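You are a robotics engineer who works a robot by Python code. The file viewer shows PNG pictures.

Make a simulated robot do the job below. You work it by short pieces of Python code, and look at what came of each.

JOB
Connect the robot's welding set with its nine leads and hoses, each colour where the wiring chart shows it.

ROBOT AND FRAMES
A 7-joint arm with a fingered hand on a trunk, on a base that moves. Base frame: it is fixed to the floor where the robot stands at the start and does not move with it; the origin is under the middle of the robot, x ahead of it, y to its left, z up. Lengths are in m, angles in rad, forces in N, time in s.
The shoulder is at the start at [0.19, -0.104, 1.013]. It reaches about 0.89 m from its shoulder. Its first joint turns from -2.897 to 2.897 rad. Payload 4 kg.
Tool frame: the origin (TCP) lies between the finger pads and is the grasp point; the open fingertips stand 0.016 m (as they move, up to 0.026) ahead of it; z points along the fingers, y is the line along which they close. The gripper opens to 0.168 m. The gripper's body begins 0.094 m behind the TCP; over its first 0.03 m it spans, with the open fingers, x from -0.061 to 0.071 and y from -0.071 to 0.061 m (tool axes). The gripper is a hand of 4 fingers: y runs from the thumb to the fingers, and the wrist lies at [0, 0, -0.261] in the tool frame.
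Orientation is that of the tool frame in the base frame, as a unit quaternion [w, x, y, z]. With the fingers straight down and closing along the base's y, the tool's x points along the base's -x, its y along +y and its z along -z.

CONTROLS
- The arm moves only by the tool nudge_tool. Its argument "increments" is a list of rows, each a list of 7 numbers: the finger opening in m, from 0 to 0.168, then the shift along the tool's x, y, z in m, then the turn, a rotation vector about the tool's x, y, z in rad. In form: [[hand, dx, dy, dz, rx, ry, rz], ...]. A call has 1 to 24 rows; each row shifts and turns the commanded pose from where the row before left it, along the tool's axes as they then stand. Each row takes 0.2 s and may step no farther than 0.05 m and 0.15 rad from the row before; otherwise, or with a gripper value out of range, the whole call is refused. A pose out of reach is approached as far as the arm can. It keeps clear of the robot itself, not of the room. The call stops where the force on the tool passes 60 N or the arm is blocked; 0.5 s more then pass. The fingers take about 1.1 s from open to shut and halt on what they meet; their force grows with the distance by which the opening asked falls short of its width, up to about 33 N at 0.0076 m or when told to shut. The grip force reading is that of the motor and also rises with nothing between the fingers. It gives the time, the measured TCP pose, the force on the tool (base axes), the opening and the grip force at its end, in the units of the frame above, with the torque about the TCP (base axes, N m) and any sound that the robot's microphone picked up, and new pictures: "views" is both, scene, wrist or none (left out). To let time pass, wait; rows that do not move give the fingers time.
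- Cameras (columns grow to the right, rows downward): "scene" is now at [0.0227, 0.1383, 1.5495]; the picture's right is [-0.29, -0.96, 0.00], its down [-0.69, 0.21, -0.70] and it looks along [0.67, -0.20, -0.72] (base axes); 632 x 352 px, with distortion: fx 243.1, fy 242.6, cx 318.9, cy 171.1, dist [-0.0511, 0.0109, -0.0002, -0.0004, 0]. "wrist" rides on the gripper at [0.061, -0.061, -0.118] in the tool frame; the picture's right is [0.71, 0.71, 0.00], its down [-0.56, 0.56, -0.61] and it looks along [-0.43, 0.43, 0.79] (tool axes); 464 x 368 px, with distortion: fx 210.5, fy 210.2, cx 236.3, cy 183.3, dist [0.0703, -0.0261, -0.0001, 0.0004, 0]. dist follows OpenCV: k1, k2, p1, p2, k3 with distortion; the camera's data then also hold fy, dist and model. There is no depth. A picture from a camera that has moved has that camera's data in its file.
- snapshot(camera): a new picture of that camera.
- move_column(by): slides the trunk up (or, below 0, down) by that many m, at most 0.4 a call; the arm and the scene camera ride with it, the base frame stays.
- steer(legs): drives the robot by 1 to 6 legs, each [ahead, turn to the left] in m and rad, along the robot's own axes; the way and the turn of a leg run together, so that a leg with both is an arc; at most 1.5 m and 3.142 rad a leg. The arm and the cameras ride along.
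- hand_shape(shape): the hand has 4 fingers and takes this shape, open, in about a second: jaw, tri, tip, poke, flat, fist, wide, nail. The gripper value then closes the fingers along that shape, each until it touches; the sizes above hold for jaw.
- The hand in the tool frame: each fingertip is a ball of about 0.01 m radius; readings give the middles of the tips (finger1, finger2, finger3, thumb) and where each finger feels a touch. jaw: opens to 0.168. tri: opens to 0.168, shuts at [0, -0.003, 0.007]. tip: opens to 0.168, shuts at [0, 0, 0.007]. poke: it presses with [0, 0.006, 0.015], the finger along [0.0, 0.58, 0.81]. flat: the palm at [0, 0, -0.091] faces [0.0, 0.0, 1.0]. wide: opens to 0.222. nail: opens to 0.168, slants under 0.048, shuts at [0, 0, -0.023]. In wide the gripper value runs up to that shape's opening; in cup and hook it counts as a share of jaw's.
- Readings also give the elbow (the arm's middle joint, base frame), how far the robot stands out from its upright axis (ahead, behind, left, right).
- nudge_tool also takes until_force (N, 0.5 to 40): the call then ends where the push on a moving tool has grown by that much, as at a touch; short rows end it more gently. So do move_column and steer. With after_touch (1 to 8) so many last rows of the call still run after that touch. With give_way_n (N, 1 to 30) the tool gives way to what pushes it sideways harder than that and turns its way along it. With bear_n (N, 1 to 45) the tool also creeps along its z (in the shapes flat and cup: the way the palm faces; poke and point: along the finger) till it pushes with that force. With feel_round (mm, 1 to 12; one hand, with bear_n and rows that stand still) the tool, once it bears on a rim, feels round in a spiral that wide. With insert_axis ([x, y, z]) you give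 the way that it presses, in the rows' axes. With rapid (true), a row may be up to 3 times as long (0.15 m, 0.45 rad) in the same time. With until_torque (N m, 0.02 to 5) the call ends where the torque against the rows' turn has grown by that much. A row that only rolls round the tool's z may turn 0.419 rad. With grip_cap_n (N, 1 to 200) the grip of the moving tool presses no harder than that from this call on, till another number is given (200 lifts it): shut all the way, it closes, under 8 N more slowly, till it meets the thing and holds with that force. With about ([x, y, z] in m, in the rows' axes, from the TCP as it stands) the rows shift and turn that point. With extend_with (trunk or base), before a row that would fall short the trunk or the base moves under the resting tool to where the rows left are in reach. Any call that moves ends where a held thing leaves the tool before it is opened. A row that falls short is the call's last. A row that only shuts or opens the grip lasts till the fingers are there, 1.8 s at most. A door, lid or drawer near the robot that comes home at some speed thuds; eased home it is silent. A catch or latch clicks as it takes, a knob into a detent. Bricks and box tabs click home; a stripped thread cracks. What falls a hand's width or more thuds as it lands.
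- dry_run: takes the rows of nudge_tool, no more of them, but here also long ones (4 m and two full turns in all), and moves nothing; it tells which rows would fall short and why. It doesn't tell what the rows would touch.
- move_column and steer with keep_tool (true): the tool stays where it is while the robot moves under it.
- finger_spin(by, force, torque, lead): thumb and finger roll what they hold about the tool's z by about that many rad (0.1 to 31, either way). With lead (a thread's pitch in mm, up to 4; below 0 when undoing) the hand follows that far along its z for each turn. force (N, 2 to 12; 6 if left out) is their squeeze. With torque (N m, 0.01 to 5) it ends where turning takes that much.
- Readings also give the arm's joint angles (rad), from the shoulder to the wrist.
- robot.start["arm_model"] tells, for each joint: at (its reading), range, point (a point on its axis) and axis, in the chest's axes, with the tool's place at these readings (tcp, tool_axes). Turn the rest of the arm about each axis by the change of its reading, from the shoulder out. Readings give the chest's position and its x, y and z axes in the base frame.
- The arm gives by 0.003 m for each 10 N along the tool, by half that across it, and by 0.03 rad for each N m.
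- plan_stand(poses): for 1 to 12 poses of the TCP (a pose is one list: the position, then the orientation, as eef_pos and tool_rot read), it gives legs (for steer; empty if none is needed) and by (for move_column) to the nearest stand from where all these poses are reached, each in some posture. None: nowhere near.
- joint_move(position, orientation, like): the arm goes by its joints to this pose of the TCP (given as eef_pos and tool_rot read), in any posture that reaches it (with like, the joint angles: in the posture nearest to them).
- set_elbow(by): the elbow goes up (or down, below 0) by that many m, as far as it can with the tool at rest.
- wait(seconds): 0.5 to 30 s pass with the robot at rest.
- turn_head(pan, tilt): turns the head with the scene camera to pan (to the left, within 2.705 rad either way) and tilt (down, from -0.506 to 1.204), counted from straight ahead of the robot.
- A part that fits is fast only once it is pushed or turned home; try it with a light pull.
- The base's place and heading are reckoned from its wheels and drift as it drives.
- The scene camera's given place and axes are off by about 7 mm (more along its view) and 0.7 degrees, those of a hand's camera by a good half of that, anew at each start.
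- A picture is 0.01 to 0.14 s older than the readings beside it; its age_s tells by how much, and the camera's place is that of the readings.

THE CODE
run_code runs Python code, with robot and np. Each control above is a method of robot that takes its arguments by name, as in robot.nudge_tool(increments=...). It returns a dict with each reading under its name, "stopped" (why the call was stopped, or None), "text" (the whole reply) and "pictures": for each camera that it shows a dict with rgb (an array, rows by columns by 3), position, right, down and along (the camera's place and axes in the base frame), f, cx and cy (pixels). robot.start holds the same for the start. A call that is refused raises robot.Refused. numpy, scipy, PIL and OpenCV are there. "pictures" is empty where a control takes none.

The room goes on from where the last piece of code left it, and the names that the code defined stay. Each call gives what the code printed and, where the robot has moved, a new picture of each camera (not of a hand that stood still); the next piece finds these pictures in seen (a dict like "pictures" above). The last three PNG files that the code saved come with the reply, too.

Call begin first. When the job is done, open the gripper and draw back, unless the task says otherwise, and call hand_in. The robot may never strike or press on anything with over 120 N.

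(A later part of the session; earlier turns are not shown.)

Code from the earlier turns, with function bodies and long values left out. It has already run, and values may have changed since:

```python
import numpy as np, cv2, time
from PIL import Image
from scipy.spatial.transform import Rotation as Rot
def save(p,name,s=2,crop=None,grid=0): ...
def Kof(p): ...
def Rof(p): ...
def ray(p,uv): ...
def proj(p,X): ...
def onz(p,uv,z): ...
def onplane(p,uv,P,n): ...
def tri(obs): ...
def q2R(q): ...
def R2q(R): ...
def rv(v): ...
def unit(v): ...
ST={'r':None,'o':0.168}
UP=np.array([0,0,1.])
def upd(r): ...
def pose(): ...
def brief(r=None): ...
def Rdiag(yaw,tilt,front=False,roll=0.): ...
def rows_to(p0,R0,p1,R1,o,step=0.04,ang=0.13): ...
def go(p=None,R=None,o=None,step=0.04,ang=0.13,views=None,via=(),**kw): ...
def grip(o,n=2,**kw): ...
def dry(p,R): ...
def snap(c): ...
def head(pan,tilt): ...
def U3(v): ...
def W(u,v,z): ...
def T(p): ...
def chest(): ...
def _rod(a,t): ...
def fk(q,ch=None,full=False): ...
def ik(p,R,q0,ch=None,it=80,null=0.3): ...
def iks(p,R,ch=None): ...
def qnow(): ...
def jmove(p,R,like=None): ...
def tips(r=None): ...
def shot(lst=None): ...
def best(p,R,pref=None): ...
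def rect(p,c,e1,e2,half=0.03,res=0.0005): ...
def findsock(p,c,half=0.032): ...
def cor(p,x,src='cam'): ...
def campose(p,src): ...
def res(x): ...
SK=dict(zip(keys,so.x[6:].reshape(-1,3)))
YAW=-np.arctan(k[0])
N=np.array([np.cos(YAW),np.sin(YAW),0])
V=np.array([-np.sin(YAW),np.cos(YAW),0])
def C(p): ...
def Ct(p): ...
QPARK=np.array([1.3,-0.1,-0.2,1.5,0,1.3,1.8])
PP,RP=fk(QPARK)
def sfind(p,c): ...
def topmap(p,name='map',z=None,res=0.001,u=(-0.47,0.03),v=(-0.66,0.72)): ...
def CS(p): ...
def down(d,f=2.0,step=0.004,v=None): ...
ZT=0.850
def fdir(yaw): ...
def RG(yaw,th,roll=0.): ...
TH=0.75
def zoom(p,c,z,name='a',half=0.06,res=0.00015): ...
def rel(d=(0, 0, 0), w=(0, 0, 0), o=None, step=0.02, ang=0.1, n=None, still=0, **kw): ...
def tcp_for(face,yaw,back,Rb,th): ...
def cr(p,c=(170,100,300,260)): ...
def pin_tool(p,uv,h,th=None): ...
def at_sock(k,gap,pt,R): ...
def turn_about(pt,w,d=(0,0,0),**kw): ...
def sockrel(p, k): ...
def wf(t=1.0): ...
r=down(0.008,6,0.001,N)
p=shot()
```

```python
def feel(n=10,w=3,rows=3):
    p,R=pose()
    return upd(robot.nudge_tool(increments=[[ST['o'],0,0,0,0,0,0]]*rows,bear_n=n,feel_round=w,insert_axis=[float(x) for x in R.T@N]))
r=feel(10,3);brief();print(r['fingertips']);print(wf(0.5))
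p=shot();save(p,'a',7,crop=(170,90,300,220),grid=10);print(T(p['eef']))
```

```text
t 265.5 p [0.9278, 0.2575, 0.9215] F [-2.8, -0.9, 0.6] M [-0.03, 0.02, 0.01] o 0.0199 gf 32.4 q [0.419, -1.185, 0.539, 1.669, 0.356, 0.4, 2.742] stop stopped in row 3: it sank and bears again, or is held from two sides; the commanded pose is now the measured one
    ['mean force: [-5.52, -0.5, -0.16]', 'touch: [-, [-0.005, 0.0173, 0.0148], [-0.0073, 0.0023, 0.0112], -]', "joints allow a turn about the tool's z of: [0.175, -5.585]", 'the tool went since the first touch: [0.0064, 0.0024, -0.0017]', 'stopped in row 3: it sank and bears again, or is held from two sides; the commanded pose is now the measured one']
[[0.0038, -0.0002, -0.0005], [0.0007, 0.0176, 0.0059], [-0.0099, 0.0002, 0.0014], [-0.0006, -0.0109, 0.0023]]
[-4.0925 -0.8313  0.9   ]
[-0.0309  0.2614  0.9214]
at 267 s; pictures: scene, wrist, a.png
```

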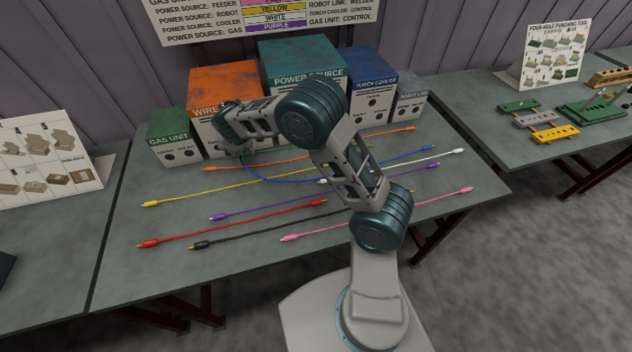

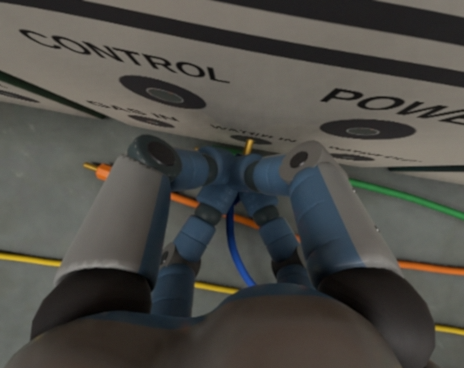

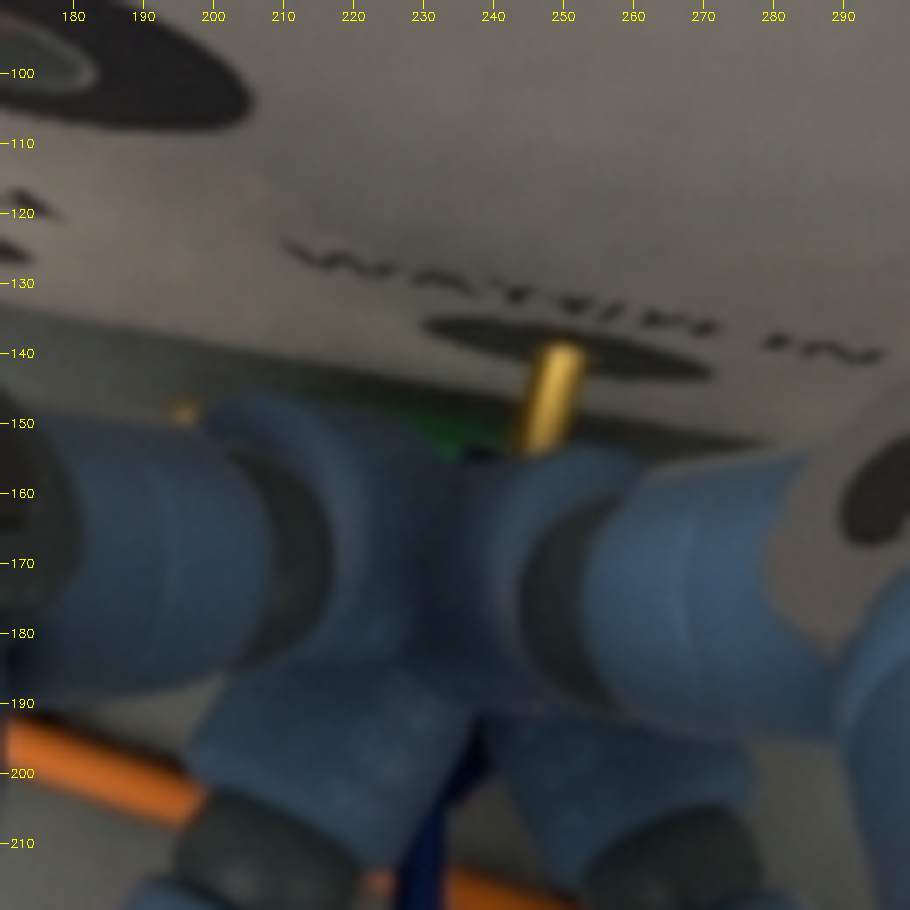

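```python
def yt(R=None):
    R=pose()[1] if R is None else R
    b=R@unit([1,1,0]); z=R[:,2]
    return np.arctan2(z@V,z@N),np.arccos(-z[2]),np.arcsin(b[2])
print(yt())
def touches(r=None):
    r=r or ST['r']; import re
    l=[x for x in r['text'].split('\n') if x.startswith('touch')]
    if not l: return [None]*4
    return eval(re.sub(r'-(?=[,\]])','None',l[0][6:]))
pinch=np.array([-0.006,0.0098,0.013])
p0,R0=pose();R1=RG(yt()[0],0.78)
r=turn_about(pinch,Rot.from_matrix(R1@R0.T).as_rotvec(),d=UP*0.002,ang=0.03,until_force=8);brief();print(yt(),wf(0.5))
p=shot();ims=[cr(p,(170,90,300,220))]
r=down(0.008,10,0.001,N);brief();print(r['fingertips']);print(wf(0.5))
p=shot();ims.append(cr(p,(170,90,300,220)));save(np.hstack(ims),'a',6);print(T(p['eef']))
```

```text
(np.float64(0.18420910970444032), np.float64(0.598777871957922), np.float64(-0.0035061068173038033))
t 271.2 p [0.9252, 0.2561, 0.9223] F [-3.9, -1.5, -1.4] M [-0.03, 0.12, -0.02] o 0.0198 gf 33.1 q [0.466, -1.316, 0.527, 1.819, 0.468, 0.134, 2.827] stop None
    ['touch: [-, [-0.0045, 0.0183, 0.0149], [-0.0071, 0.0022, 0.0084], -]', "joints allow a turn about the tool's z of: [0.175, -5.76]"]
(np.float64(0.1801355275059035), np.float64(0.7736475776250514), np.float64(0.0008425200520299793)) [-3.4136 -1.0941 -1.7   ]
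t 275.3 p [0.9338, 0.2597, 0.9224] F [0.2, 0.6, 0.4] M [0.01, 0.03, 0.03] o 0.0118 gf 0.1 q [0.461, -1.293, 0.541, 1.792, 0.459, 0.134, 2.81] stop None
    ['touch: [-, [0.0012, 0.0106, 0.0114], -, -]', "joints allow a turn about the tool's z of: [0.175, -5.76]"]
[[0.0121, -0.0007, 0.0047], [-0.0007, 0.0129, 0.0054], [-0.0118, -0.0006, 0.0057], [-0.0005, -0.0162, 0.0054]]
[-1.0504 -0.5066  1.4   ]
[-0.0248  0.2609  0.9223]
at 277 s; pictures: scene, wrist, a.png
```

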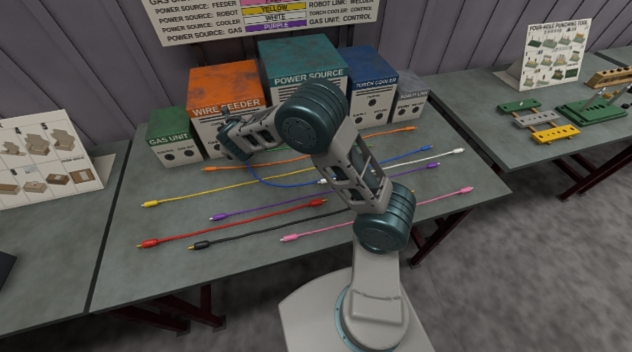

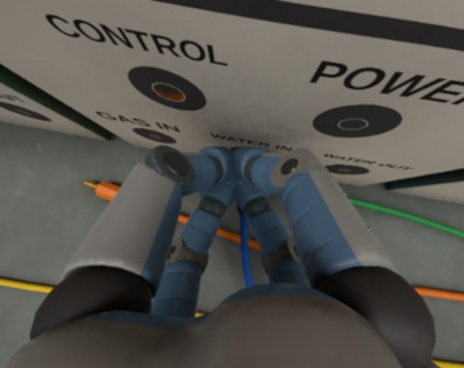

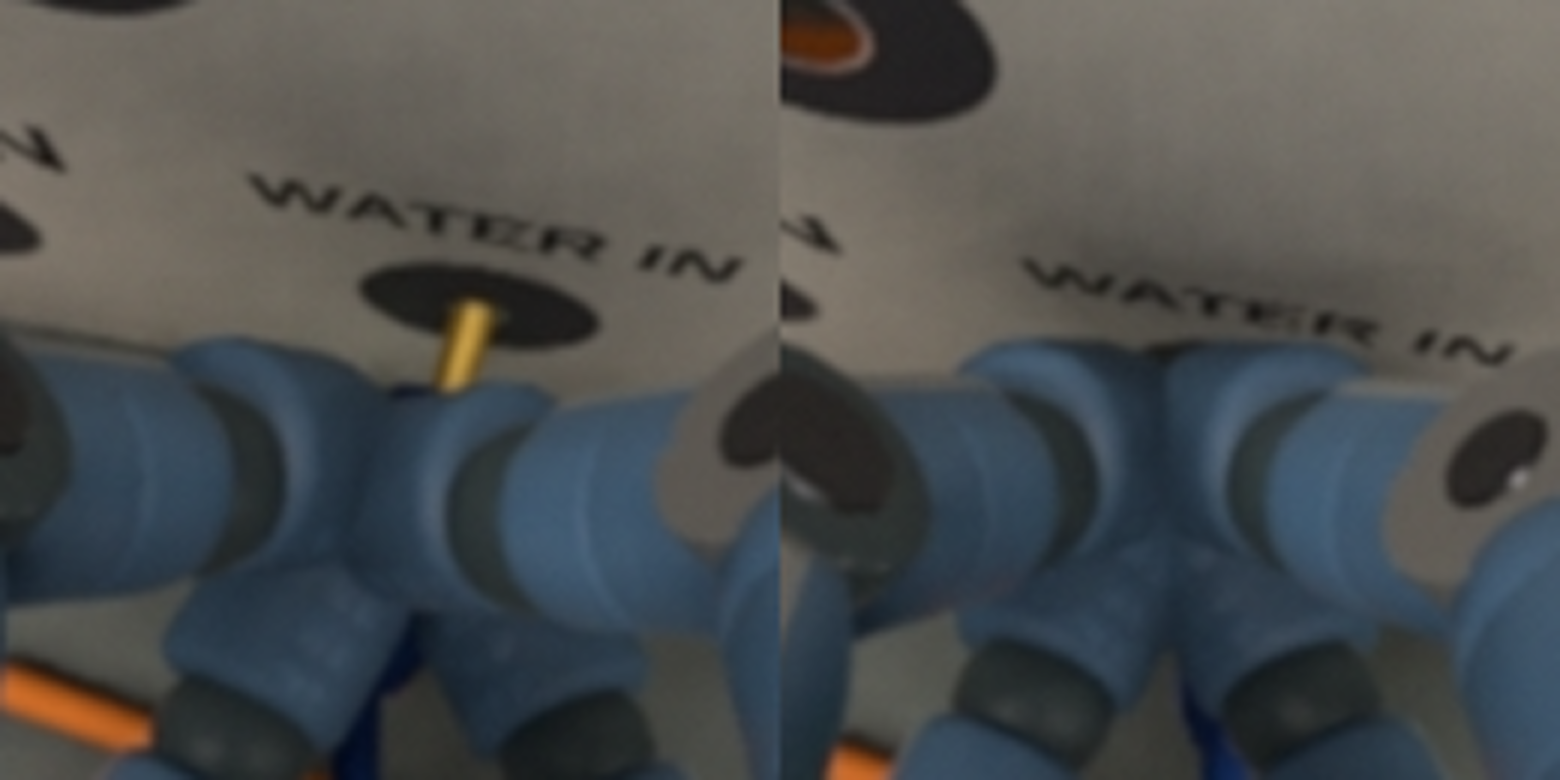

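```python
r=rel(UP*0.02-N*0.006,step=0.005);r=rel(-N*0.03+UP*0.01,o=0.08);brief()
p=shot();save(p,'a',6,crop=(160,60,320,230),grid=10)
r=go(W(-0.075,0.22,0.965),RG(0.7,0.9));brief()
p2=shot();save(p2,'b',4,crop=(110,20,360,280),grid=10)
```

```text
t 279.5 p [0.8962, 0.2549, 0.9526] F [-0.5, 0.5, 0.3] M [0.02, 0.0, 0.0] o 0.0761 gf 0.0 q [0.489, -1.41, 0.438, 1.885, 0.517, 0.173, 2.862] stop None
    ["joints allow a turn about the tool's z of: [0.175, -5.76]"]
t 281.4 p [0.8883, 0.2121, 0.9652] F [-0.5, 0.8, -0.9] M [0.01, -0.02, 0.02] o 0.0799 gf 0.0 q [0.784, -1.29, 0.335, 2.077, -0.131, -0.162, 2.232] stop None
    ["joints allow a turn about the tool's z of: [0.698, -5.236]"]
at 282 s; pictures: scene, wrist, a.png, b.png
```

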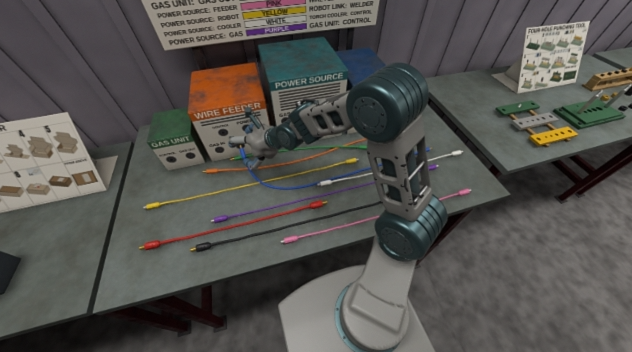

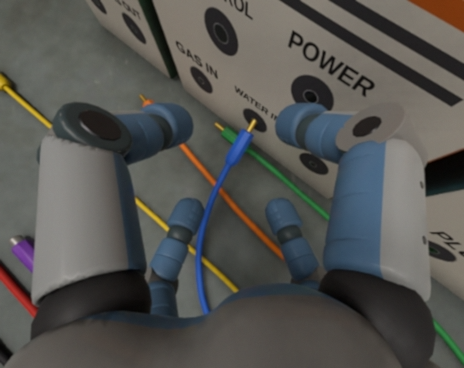

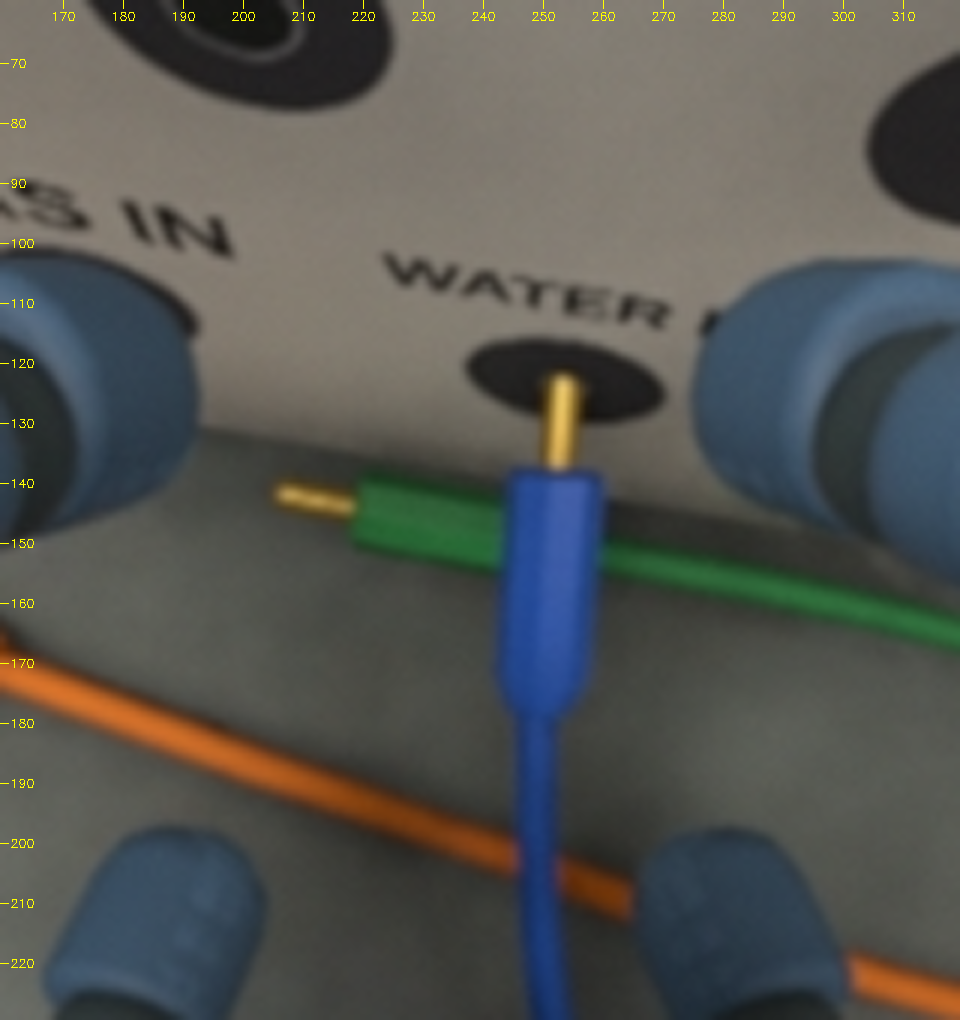

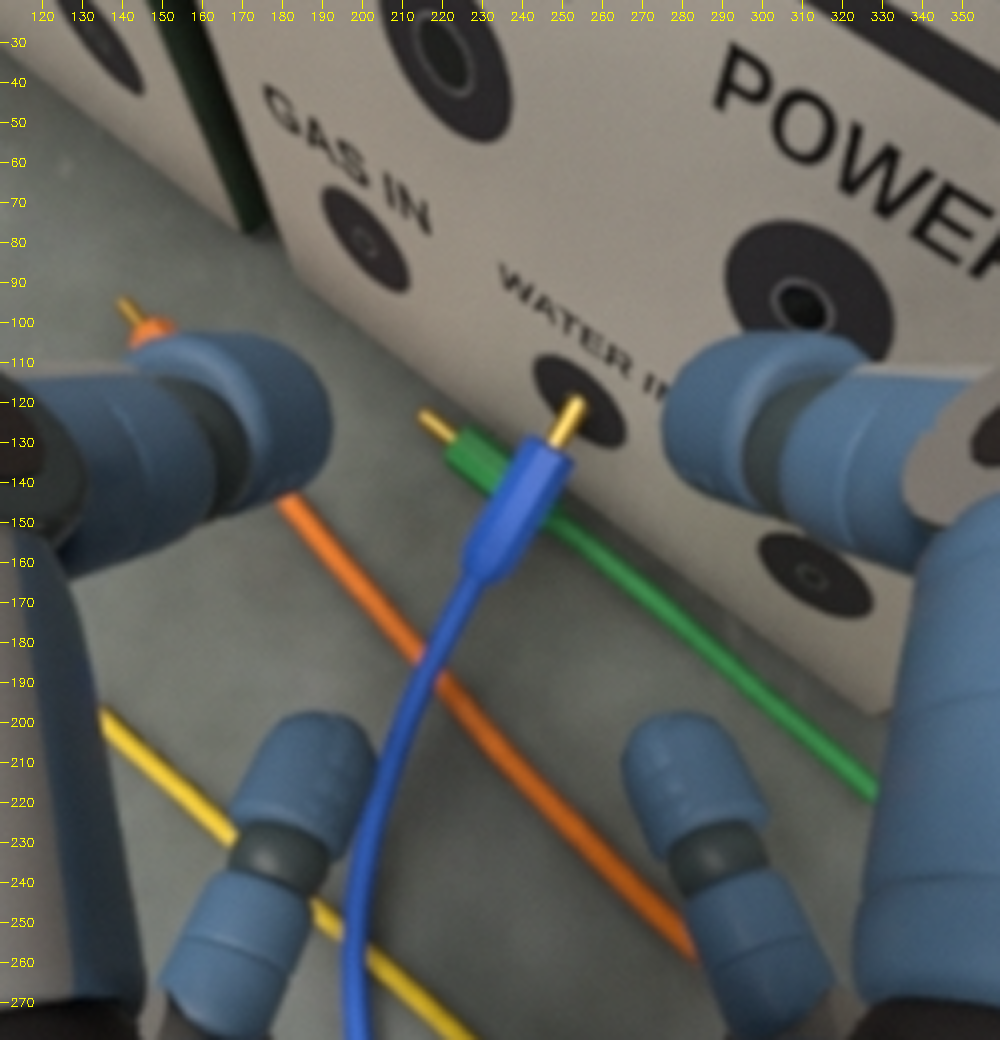

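```python
for a,b in [((253.4,122.8),(253.8,119.8)),((252.3,138.2),(247,132)),((249,179),(229,164))]:
    X,e=tri([(C(p),a),(C(p2),b)]);print(T(X),e)
TH2=1.05
R=RG(0.05,TH2);k='WF_WATERIN'
ctr=np.array([0,0,0.007])
c=SK[k]-N*(0.015+0.027)
r=go(c+UP*0.05-N*0.01-R@ctr,R,o=0.05);brief()
r=go(c+UP*0.02-R@ctr,R,until_force=3);brief()
p=shot();save(p,'a',6,crop=(160,90,320,260),grid=10)
```

```text
[0.0015 0.2557 0.9046] [array([ 0., -0.]), array([-0.,  0.])]
[-0.0115  0.254   0.8988] [array([ 0., -0.]), array([-0.,  0.])]
[-0.0488  0.2493  0.8837] [array([ 0.4, -0.7]), array([-0.6,  0.4])]
t 283.5 p [0.9012, 0.2479, 0.9586] F [0.8, -0.4, -0.7] M [0.05, 0.01, 0.0] o 0.0505 gf 0.1 q [0.857, -1.929, 0.763, 1.592, 0.859, 0.051, 3.014] stop None
    ["joints allow a turn about the tool's z of: [0.175, -6.283]"]
t 285.0 p [0.9121, 0.2487, 0.93] F [0.6, 0.6, 0.3] M [0.0, 0.0, -0.01] o 0.0505 gf 0.1 q [0.89, -1.929, 0.845, 1.532, 0.834, 0.012, 3.021] stop None
    ["joints allow a turn about the tool's z of: [0.175, -6.283]"]
at 286 s; pictures: scene, wrist, a.png
```

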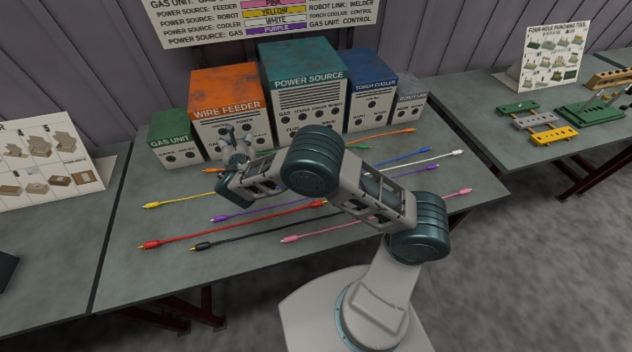

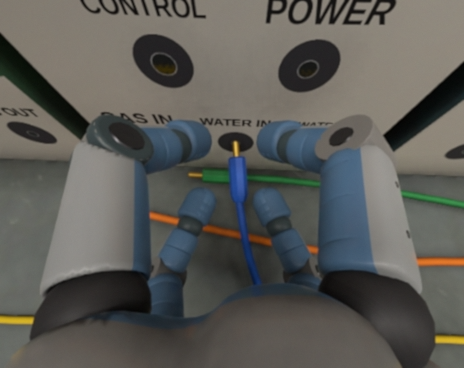

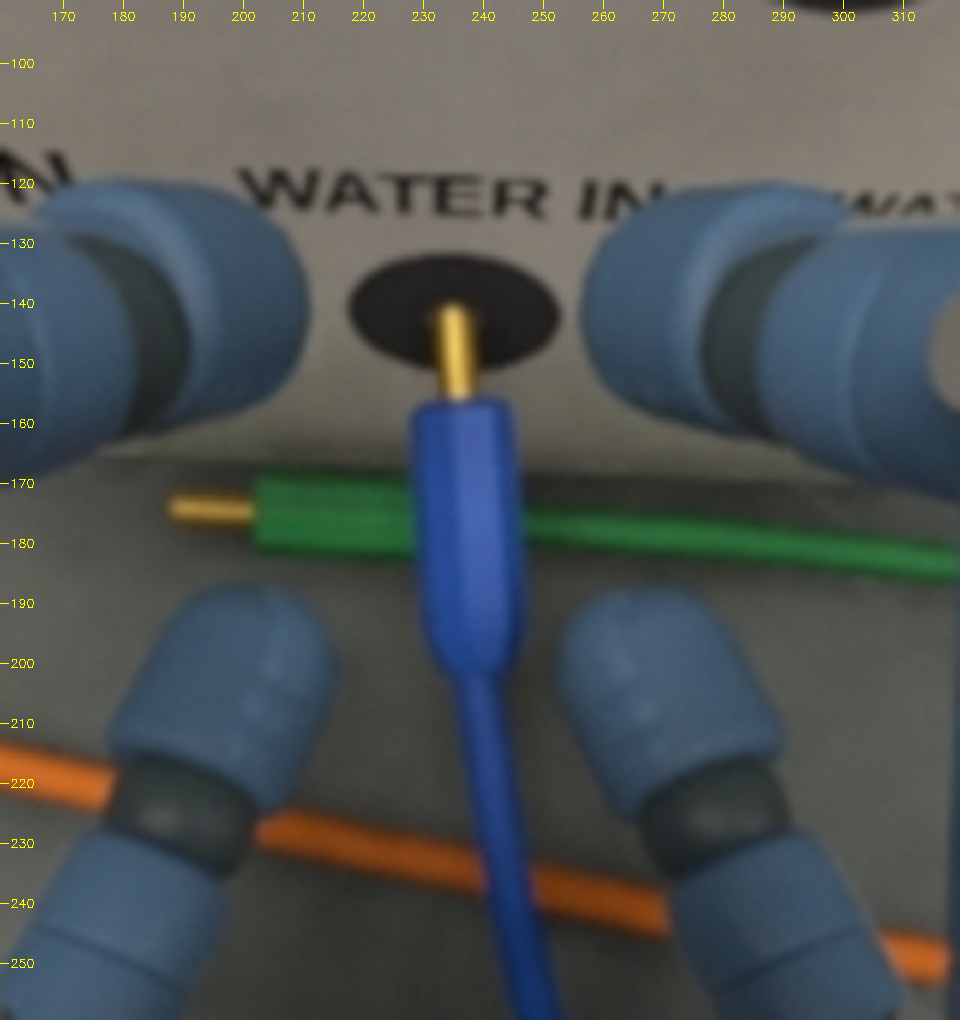

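```python
R=RG(0.07,0.98)
c=W(-0.039,0.2515,0.8905)
r=go(c+UP*0.012-R@ctr,R,o=0.046,step=0.005);
r=go(c-R@ctr,R,step=0.002,until_force=3);brief()
p=shot();ims=[cr(p,(170,110,300,240))]
r=grip(0.0,3,grip_cap_n=6);brief();print(r['fingertips'],wf(0.5))
p=shot();ims.append(cr(p,(170,110,300,240)));save(np.hstack(ims),'a',6)
```

```text
t 288.9 p [0.9136, 0.2446, 0.8936] F [-0.8, 0.2, -0.4] M [-0.04, 0.0, 0.0] o 0.0474 gf 0.1 q [0.895, -1.888, 0.885, 1.539, 0.74, -0.002, 3.019] stop None
    ["joints allow a turn about the tool's z of: [0.0, -6.109]"]
t 291.5 p [0.9141, 0.2446, 0.8946] F [-1.1, -0.1, 0.8] M [0.01, -0.04, 0.02] o 0.0167 gf 4.2 q [0.895, -1.89, 0.883, 1.541, 0.742, -0.002, 3.019] stop None
    ['mean force: [-0.13, -0.05, 0.25]', 'touch: [[0.0112, -0.0026, 0.0086], [-0.0032, 0.01, 0.0057], [-0.0096, 0.0006, 0.0051], [0.0026, -0.0123, 0.0092]]', "joints allow a turn about the tool's z of: [0.0, -6.109]"]
[[0.0169, -0.0002, 0.0058], [-0.0002, 0.0167, 0.006], [-0.0172, -0.0001, 0.0063], [0.0002, -0.0174, 0.0063]] [-0.4711 -0.7603  0.7   ]
at 292 s; pictures: scene, wrist, a.png
```

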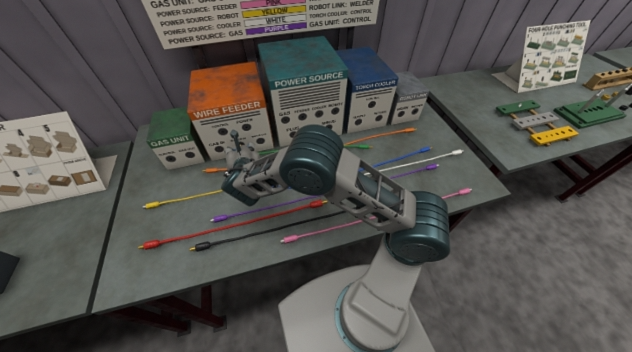

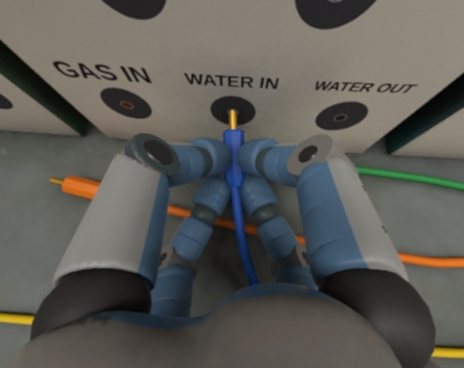

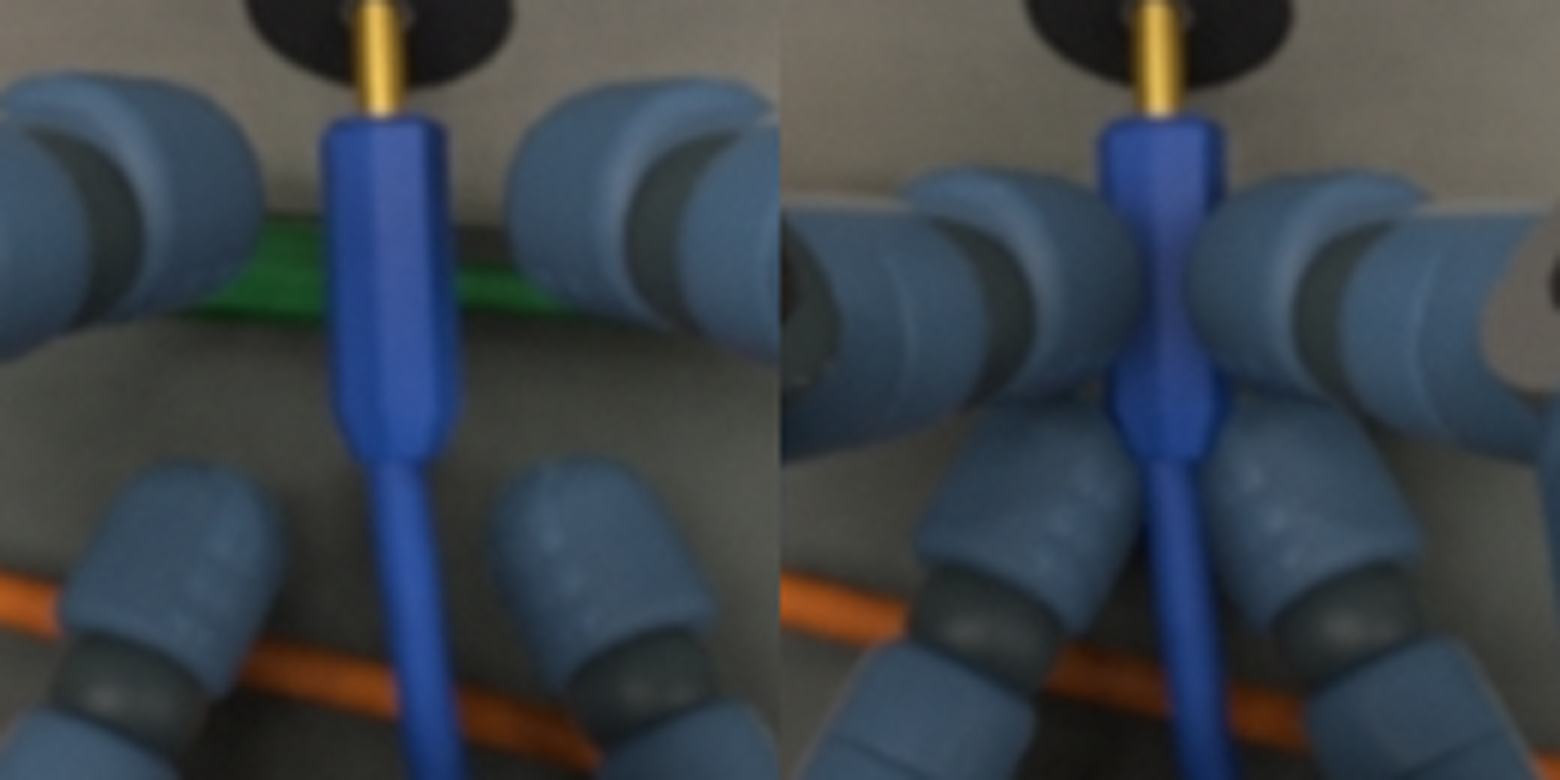

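```python
r=grip(0.0,2,grip_cap_n=25);brief();print(r['fingertips'])
p0,R0=pose();tip=R0.T@(SK[k]-p0)
r=turn_about(tip,V*0.34-UP*0.05,ang=0.04,until_force=8);brief();print(yt(),wf(0.5),T(pose()[0]+pose()[1]@ctr))
p=shot();ims=[cr(p,(170,90,300,220))]
for i in range(4):
    r=rel(N*0.002,step=0.001,still=3);print(T(r['eef_pos']),r['ft_force'],r['moment'],r['gripper_force'],[l for l in r['text'].split('\n') if 'sound' in l or 'mean' in l])
    if np.array(r['ft_force'])@N<-12: break
brief()
p=shot();ims.append(cr(p,(170,90,300,220)));save(np.hstack(ims),'a',6)
```

```text
t 293.4 p [0.914, 0.2448, 0.895] F [0.0, -0.5, 3.1] M [0.02, -0.15, -0.03] o 0.0177 gf 24.7 q [0.895, -1.892, 0.885, 1.541, 0.744, -0.005, 3.021] stop None
    ['mean force: [-0.28, -0.4, 1.7]', 'touch: [[0.0098, -0.0038, 0.0082], [-0.0021, 0.0094, 0.0065], [-0.0092, 0.001, 0.0056], [0.0026, -0.0121, 0.0103]]', "joints allow a turn about the tool's z of: [0.0, -6.109]"]
[[0.0152, 0.0012, 0.0066], [0.0, 0.0146, 0.0058], [-0.015, 0.0, 0.0067], [0.0002, -0.0167, 0.0055]]
t 295.6 p [0.9133, 0.2483, 0.9114] F [-2.2, 0.2, 1.6] M [0.0, -0.11, 0.04] o 0.0174 gf 25.2 q [0.77, -1.653, 0.763, 1.396, 0.539, 0.464, 2.883] stop None
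    ['touch: [[0.0095, -0.003, 0.0088], [-0.0024, 0.0088, 0.0058], [-0.009, 0.0008, 0.0048], [0.0034, -0.0115, 0.0105]]', "joints allow a turn about the tool's z of: [0.175, -5.934]"]
(np.float64(0.042134614643206905), np.float64(0.6479634296042445), np.float64(-0.02050906432908857)) [-1.1227 -0.1987  2.3   ] [-0.042   0.2537  0.9059]
[-0.0464  0.2533  0.9112] [-3.2, -0.5, 3.5] [0.04, -0.14, -0.01] 25.0 ['mean force: [-2.67, -1.33, 2.92]']
[-0.0444  0.2536  0.9119] [-4.4, -1.7, 4.0] [0.01, -0.18, -0.07] 25.3 ['mean force: [-4.21, -1.66, 3.92]']
[-0.0416  0.2531  0.9108] [-3.8, -0.9, 3.8] [0.02, -0.21, 0.0] 25.3 ['mean force: [-3.26, -0.36, 3.85]']
[-0.0411  0.2542  0.912 ] [-5.1, -1.3, 3.6] [0.0, -0.17, 0.01] 25.2 ['mean force: [-5.32, -1.36, 3.26]']
t 301.0 p [0.9183, 0.2494, 0.912] F [-5.1, -1.3, 3.6] M [0.0, -0.17, 0.01] o 0.0175 gf 25.2 q [0.756, -1.627, 0.773, 1.377, 0.536, 0.473, 2.873] stop None
    ['mean force: [-5.32, -1.36, 3.26]', 'touch: [[0.0112, -0.0031, 0.009], [-0.0017, 0.0099, 0.0056], [-0.0083, 0.0008, 0.0051], [0.0032, -0.0129, 0.0111]]', "joints allow a turn about the tool's z of: [0.175, -5.934]"]
at 302 s; pictures: scene, wrist, a.png
```

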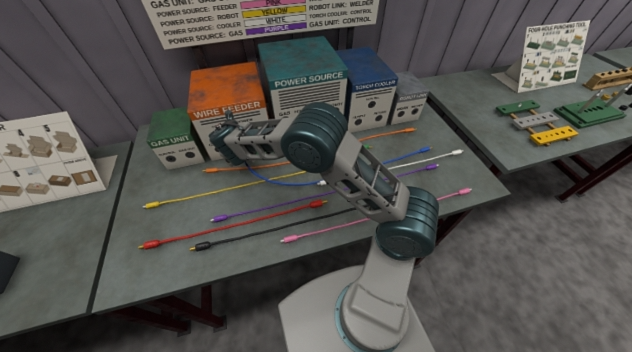

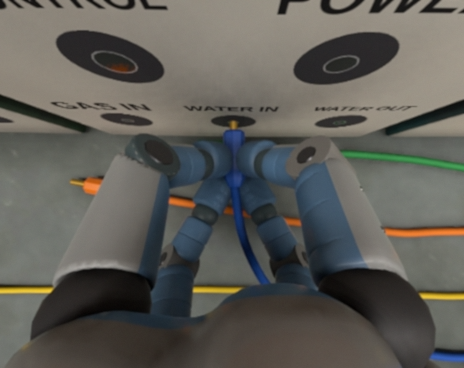

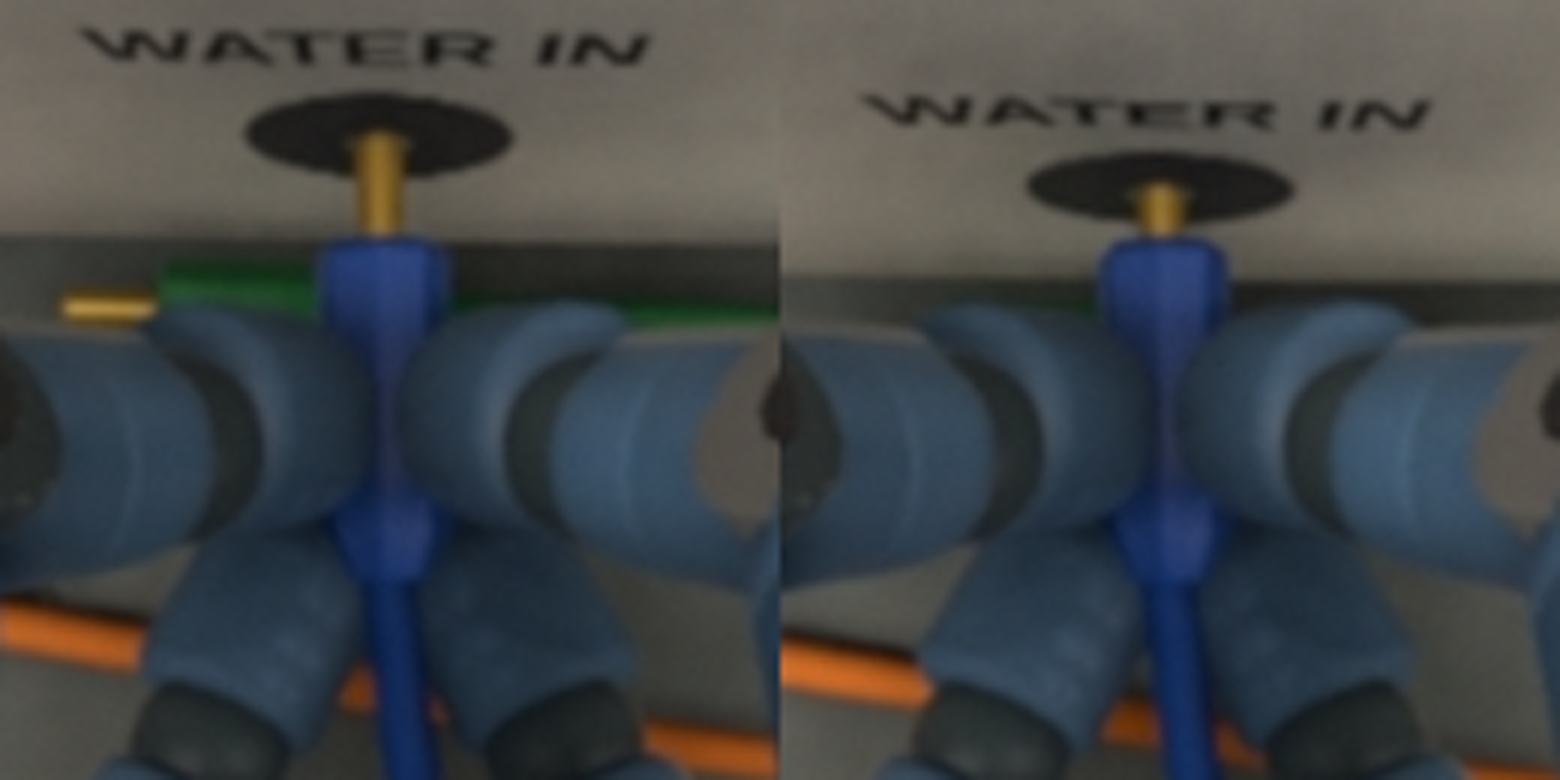

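```python
import re
def mf(r):
    m=re.search(r'mean force: (\[.*?\])',r['text']); F=np.array(eval(m.group(1)) if m else r['ft_force']); return np.array([F@N,F@V,F[2]])
def extra(r): return [l for l in r['text'].split('\n') if l.startswith(('sound','heard')) or 'click' in l or 'thud' in l]
for i in range(8):
    F=mf(ST['r'])
    d=N*0.0015+np.clip(F[1]*0.00015,-.0005,.0005)*V+np.clip(F[2]*0.00015,-.0005,.0005)*UP
    r=rel(d,step=0.002,still=3);print(T(r['eef_pos']),mf(r),r['moment'],r['gripper_force'],extra(r))
    if mf(r)[0]<-15: break
print(r['text'])
p=shot();save(cr(p,(170,90,300,220)),'a',6)
```

```text
[-0.0409  0.2542  0.9121] [-5.7043 -1.3268  3.41  ] [0.03, -0.15, -0.06] 24.9 []
[-0.0392  0.2531  0.9117] [-8.2874 -1.6834  3.36  ] [0.01, -0.12, -0.03] 25.2 []
[-0.0389  0.2532  0.9117] [-9.9659 -1.4799  3.2   ] [0.0, -0.13, -0.04] 25.2 []
[-0.0387  0.2532  0.9136] [-11.4532  -1.1634   2.06  ] [-0.02, -0.04, -0.08] 24.7 []
[-0.0383  0.2531  0.9137] [-13.1672  -1.4587   1.61  ] [0.0, 0.0, -0.07] 25.0 []
[-0.0356  0.2534  0.9124] [-11.2828  -0.5061   1.39  ] [0.0, -0.07, -0.05] 24.9 []
[-0.0347  0.2544  0.9123] [-11.1013   0.4915   1.9   ] [0.04, -0.05, -0.04] 25.2 ['heard: snap']
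[-0.0344  0.2546  0.9123] [-14.2895  -0.6634   1.54  ] [0.0, -0.05, -0.06] 24.9 []
t: 308.9
eef_pos: [0.925, 0.2504, 0.9123]
tool_rot: [-0.141, 0.895, -0.318, 0.278]
ft_force: [-13.7, -2.0, 1.7]
mean force: [-14.17, -1.96, 1.54]
moment: [0.0, -0.05, -0.06]
opening: 0.0175
gripper_force: 24.9
shape: jaw
fingertips: [[0.0152, 0.0012, 0.0066], [0.0, 0.0146, 0.0058], [-0.015, 0.0, 0.0067], [0.0001, -0.0151, 0.005]]
touch: [[0.0119, -0.0037, 0.009], [-0.0014, 0.0106, 0.0068], [-0.0091, 0.0009, 0.0048], [0.0031, -0.0122, 0.011]]
joint angles: [0.717, -1.573, 0.752, 1.368, 0.531, 0.503, 2.845]
elbow: [0.6005, 0.0378, 1.2349]
joints allow a turn about the tool's z of: [0.175, -5.76]
trunk travel left (down, up): [-0.552, 0.038]
robot x, y, heading: [0.2851, -0.0445, 0.115]
stands out: [0.695, 0.261, 0.274, 0.267]
chest position: [0.2852, -0.0432, 1.0681]
chest axes: [[0.993, 0.1182, 0.0014], [-0.1182, 0.993, 0.0], [-0.0014, -0.0002, 1.0]]
head pan, tilt: [-0.298, 0.901]
at 309 s; pictures: scene, wrist, a.png
```

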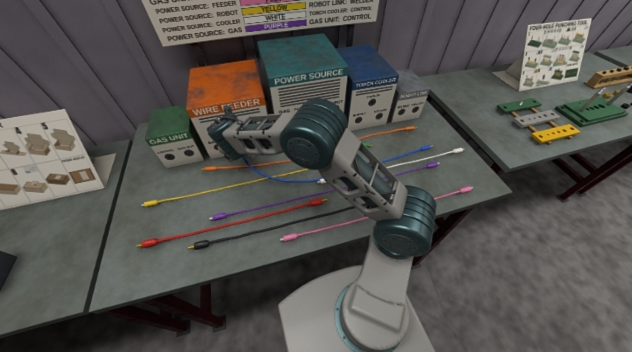

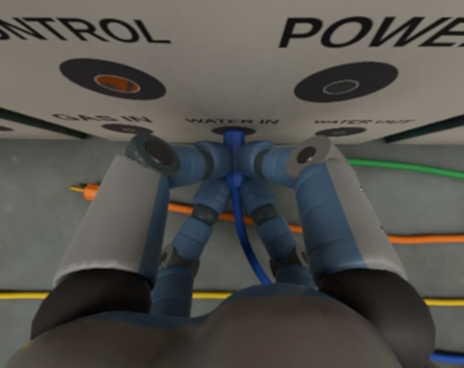

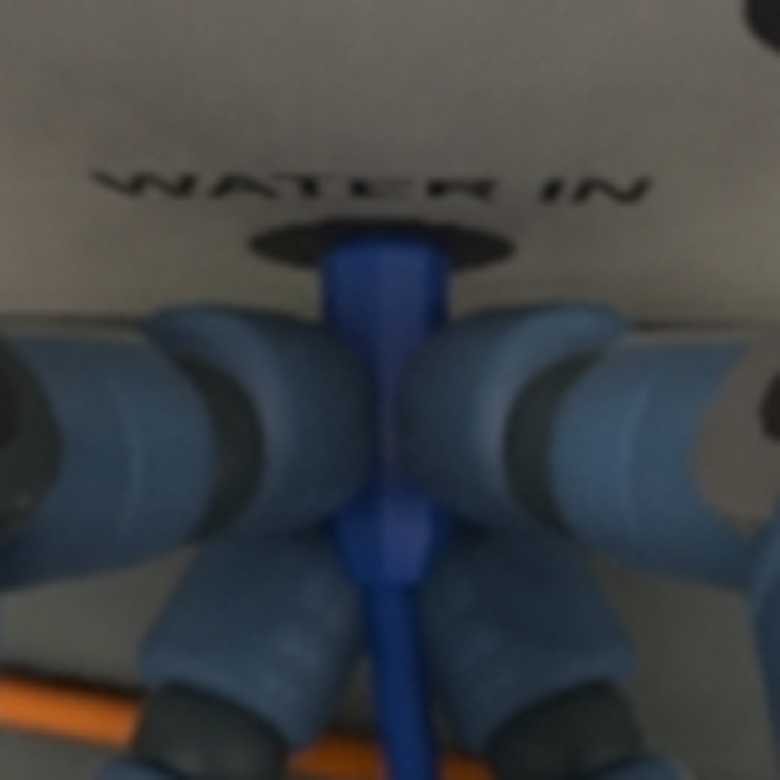

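```python
for d in (0.005,0.002,0.001):
    r=rel(-N*d,step=0.002,still=3);print(T(r['eef_pos']),mf(r),extra(r))
    if mf(r)[0]>2.5:break
r=rel(N*0.001)
r=grip(0.036,2,grip_cap_n=200);brief()
r=rel(-N*0.008,o=0.04);r=rel(UP*0.045-N*0.01,until_force=4);brief()
p=shot();save(cr(p,(150,70,320,230)),'a',4)
def park():
    p,R=pose()
    if p[2]<1.12: go(p+UP*(1.13-p[2])-N*max(0,T(p)[0]+0.16))
    jmove(PP,RP,QPARK)
    s=head(-0.12,0.75); topmap(CS(s)); return s
s=park();brief()
```

```text
[-0.0346  0.2544  0.9123] [-5.2686  1.3547  1.21  ] []
[-0.0348  0.2544  0.9122] [-1.1399  2.0321  0.38  ] []
[-0.0349  0.2544  0.9122] [0.5206 2.2922 0.36  ] []
t 314.1 p [0.925, 0.2484, 0.9122] F [0.2, 0.2, -0.2] M [0.0, -0.01, -0.02] o 0.0348 gf 0.1 q [0.724, -1.583, 0.747, 1.379, 0.532, 0.492, 2.852] stop None
    ['mean force: [-0.74, 0.84, -0.03]', "joints allow a turn about the tool's z of: [0.175, -5.76]"]
t 317.0 p [0.9073, 0.2463, 0.9575] F [-0.6, 0.6, -0.1] M [-0.04, -0.02, 0.01] o 0.0383 gf 0.0 q [0.717, -1.613, 0.641, 1.417, 0.576, 0.559, 2.829] stop None
    ["joints allow a turn about the tool's z of: [0.175, -5.76]"]
t 323.4 p [0.5892, -0.5289, 1.2457] F [0.6, -0.3, 0.0] M [0.01, -0.01, -0.04] o 0.0384 gf 0.0 q [1.328, -0.161, -0.176, 1.433, 0.061, 1.346, 1.766] stop None
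at 323 s; pictures: scene, wrist, a.png, map.png
```

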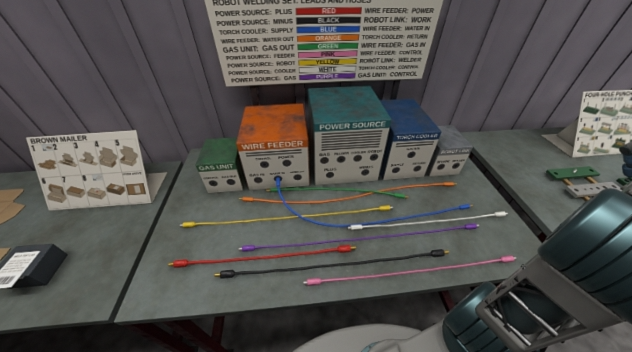

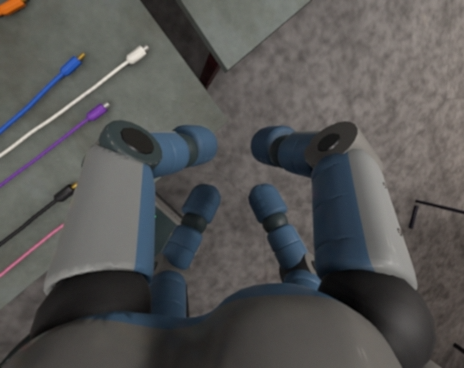

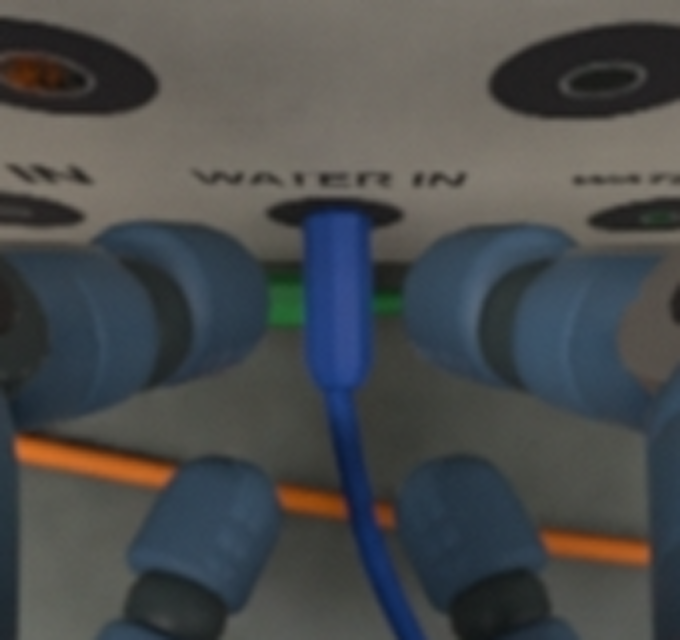

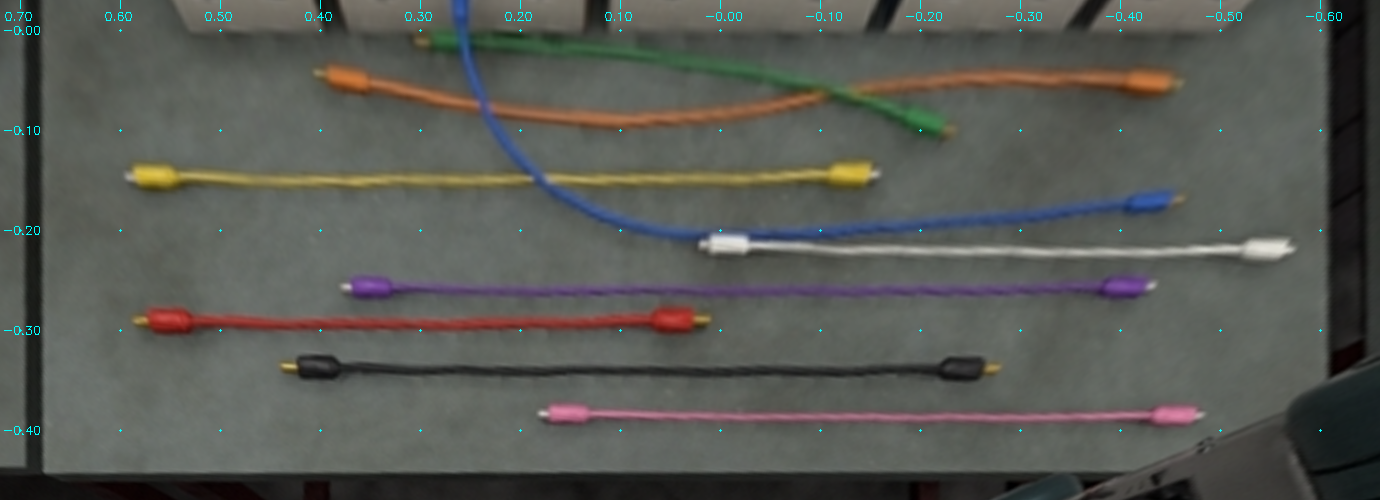

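```python
lib5=r'''
KIND={'blue':'h','orange':'h','green':'h','red':'p','black':'p','pink':'c','yellow':'c','white':'c','purple':'c'}
DIM={'h':dict(w=0.015,pin=0.015,pd=0.0055),'p':dict(w=0.022,pin=0.018,pd=0.009),'c':dict(w=0.018,pin=0.011,pd=0.012)}
def cmask(im,col):
    h=cv2.cvtColor(im,cv2.COLOR_RGB2HSV).astype(int);H,S,Vv=h[...,0]*2,h[...,1],h[...,2]
    bg=np.median(Vv)
    m={'blue':(H>212)&(H<245)&(S>95),'orange':(H>10)&(H<33)&(S>130),'green':(H>110)&(H<160)&(S>90),'red':((H>345)|(H<12))&(S>110),
       'pink':(H>305)&(H<352)&(S>60),'yellow':(H>42)&(H<62)&(S>120),'purple':(H>255)&(H<300)&(S>80),
       'white':(S<45)&(Vv>bg*1.22),'black':(Vv<bg*0.62)&(S<80)&(im[...,1].astype(int)<=im[...,0].astype(int)+2)}[col]
    return m.astype(np.uint8)
def findplug(p,col,c,yaw,z=None,name='a'):
    D=DIM[KIND[col]];z=z or ZT+D['w']/2;res=0.00025
    f=fdir(yaw);l=np.cross(UP,f);c=np.array([c[0],c[1],z])
    im,g=rect(C(p),c,-l,-f,0.06,res)
    m=cmask(im,col);m=cv2.morphologyEx(m,cv2.MORPH_CLOSE,np.ones((7,7),np.uint8))
    kk=int(D['w']*0.72/res)|1
    mo=cv2.morphologyEx(m,cv2.MORPH_OPEN,cv2.getStructuringElement(cv2.MORPH_ELLIPSE,(kk,kk)))
    n,lab,st,ce=cv2.connectedComponentsWithStats(mo)
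    out=None
    if n>1:
        j=1+np.argmin(np.linalg.norm(ce[1:]-len(g)/2,axis=1))
        Y,X=np.nonzero(lab==j);P=np.c_[X,Y].astype(float);mu=P.mean(0)
        ev=np.linalg.eigh(np.cov(P.T))[1][:,1]
        if ev[1]>0: ev=-ev
        s=(P-mu)@ev;t=(P-mu)@[-ev[1],ev[0]]
        fp=mu+ev*np.percentile(s,99.8)
        toW=lambda q:c-l*(g[0]+q[0]*res)-f*(g[0]+q[1]*res)
        face=toW(fp);d=unit(face-toW(mu));y=np.arctan2(d@V,d@N)
        out=(face,y);print('plug',T(face),'yaw',round(y,3),'len',round(np.ptp(s)*res,4),'w',round(np.ptp(t)*res,4))
        cs,_=cv2.findContours((lab==j).astype(np.uint8),cv2.RETR_EXTERNAL,cv2.CHAIN_APPROX_NONE)
        im=im.copy();cv2.drawContours(im,cs,-1,(0,255,255),1)
        cv2.line(im,tuple(np.round(fp).astype(int)),tuple(np.round(fp-ev*160).astype(int)),(255,0,255),1)
    else: print('no plug')
    if name: Image.fromarray(im).save(name+'.png')
    return out
def rowsim(path,q0):
    # follow a tool path with the model, return the least joint margin
    q=q0;mm=9
    for p,R in path:
        q,e,m=ik(p,R,q,it=25,null=0.1);mm=min(mm,m if e<0.002 else -e)
    return mm,q
def hover(col,u,v,yaw,th=None,z=0.92,o=0.07):
    th=th or TH
    c=W(u,v,0);f=fdir(yaw)
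    r=go(c-f*0.012+UP*z,RG(yaw,th),o=o);p=shot()
    return findplug(p,col,c,yaw)
'''
open('lib5.py','w').write(lib5);exec(lib5)
yaw=-1.92
for q,m in iks(W(-0.09,-0.2,0.9),RG(yaw,TH)): print(np.round(q,2),round(m,2))
print()
for q,m in iks(W(-0.3,-0.55,1.0),RG(yaw,TH)): print(np.round(q,2),round(m,2))
print()
for q,m in iks(W(-0.17,-0.43,0.88),RG(-1.5,TH)): print(np.round(q,2),round(m,2))
print()
for q,m in iks(W(-0.04,-0.21,0.92),RG(0,TH)): print(np.round(q,2),round(m,2))
```

```text
[ 0.1  -0.13  0.91  1.34  1.19  0.83 -2.9 ] 0.11
[-0.54  0.72  1.23  0.69  1.39  0.82  2.87] 0.08

[-0.24  1.25  1.02  0.68  0.84  0.74  2.5 ] 0.5
[-0.12  1.12  0.85  0.99  0.77  0.64  2.63] 0.37
[ 1.32 -0.83  0.64  1.4   1.04  0.67  2.96] 0.04

[-0.57  1.38  0.97  1.22  0.48  0.31  2.76] 0.24
[ 1.76 -1.63  1.11  0.99  0.96  0.61  3.  ] 0.0

[-0.15  1.08  0.5   1.93 -0.58  0.16  1.7 ] 0.63
[ 1.01 -0.65  0.39  2.08 -0.22 -0.05  2.1 ] 0.49
[ 0.12  0.73  0.4   2.09 -0.52  0.07  1.73] 0.48
at 323 s; pictures: none, as the robot has not moved
```

```python
def RV(yaw,front=False): return Rdiag(YAW+yaw,0,front)
yaw=-1.92;c=W(-0.092,-0.205,0)
R=RV(yaw)
print(iks(c+UP*0.87,R)[:2])
r=jmove(c+UP*1.08-N*0.05,R,[0.7,-0.5,0.3,1.3,0,1.4,0.9]);brief()
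r=go(c+UP*0.92,R,o=0.07);brief()
p=shot();face,y=findplug(p,'green',c,yaw)
```

```text
[(array([ 0.8518, -0.5833,  0.6621,  1.5236,  0.0002,  0.9558,  0.8934]), np.float64(1.0420649719134034)), (array([-0.1734,  0.8009,  0.727 ,  1.4095,  0.0002,  1.0049,  0.5344]), np.float64(1.002230872185066))]
t 325.1 p [0.8608, -0.217, 1.0796] F [0.6, 0.3, -0.5] M [0.02, 0.01, -0.01] o 0.0384 gf 0.1 q [0.759, -0.438, 0.257, 1.388, 0.03, 1.499, 0.805] stop None
t 326.6 p [0.9079, -0.2137, 0.9204] F [-0.2, -0.5, -0.3] M [0.01, -0.01, -0.01] o 0.0683 gf 0.0 q [0.731, -0.422, 0.552, 1.546, -0.002, 1.045, 0.859] stop None
    ["joints allow a turn about the tool's z of: [2.269, -4.014]"]
plug [-0.0996 -0.2217  0.8575] yaw -1.891 len 0.0463 w 0.0155
at 327 s; pictures: scene, wrist, a.png
```

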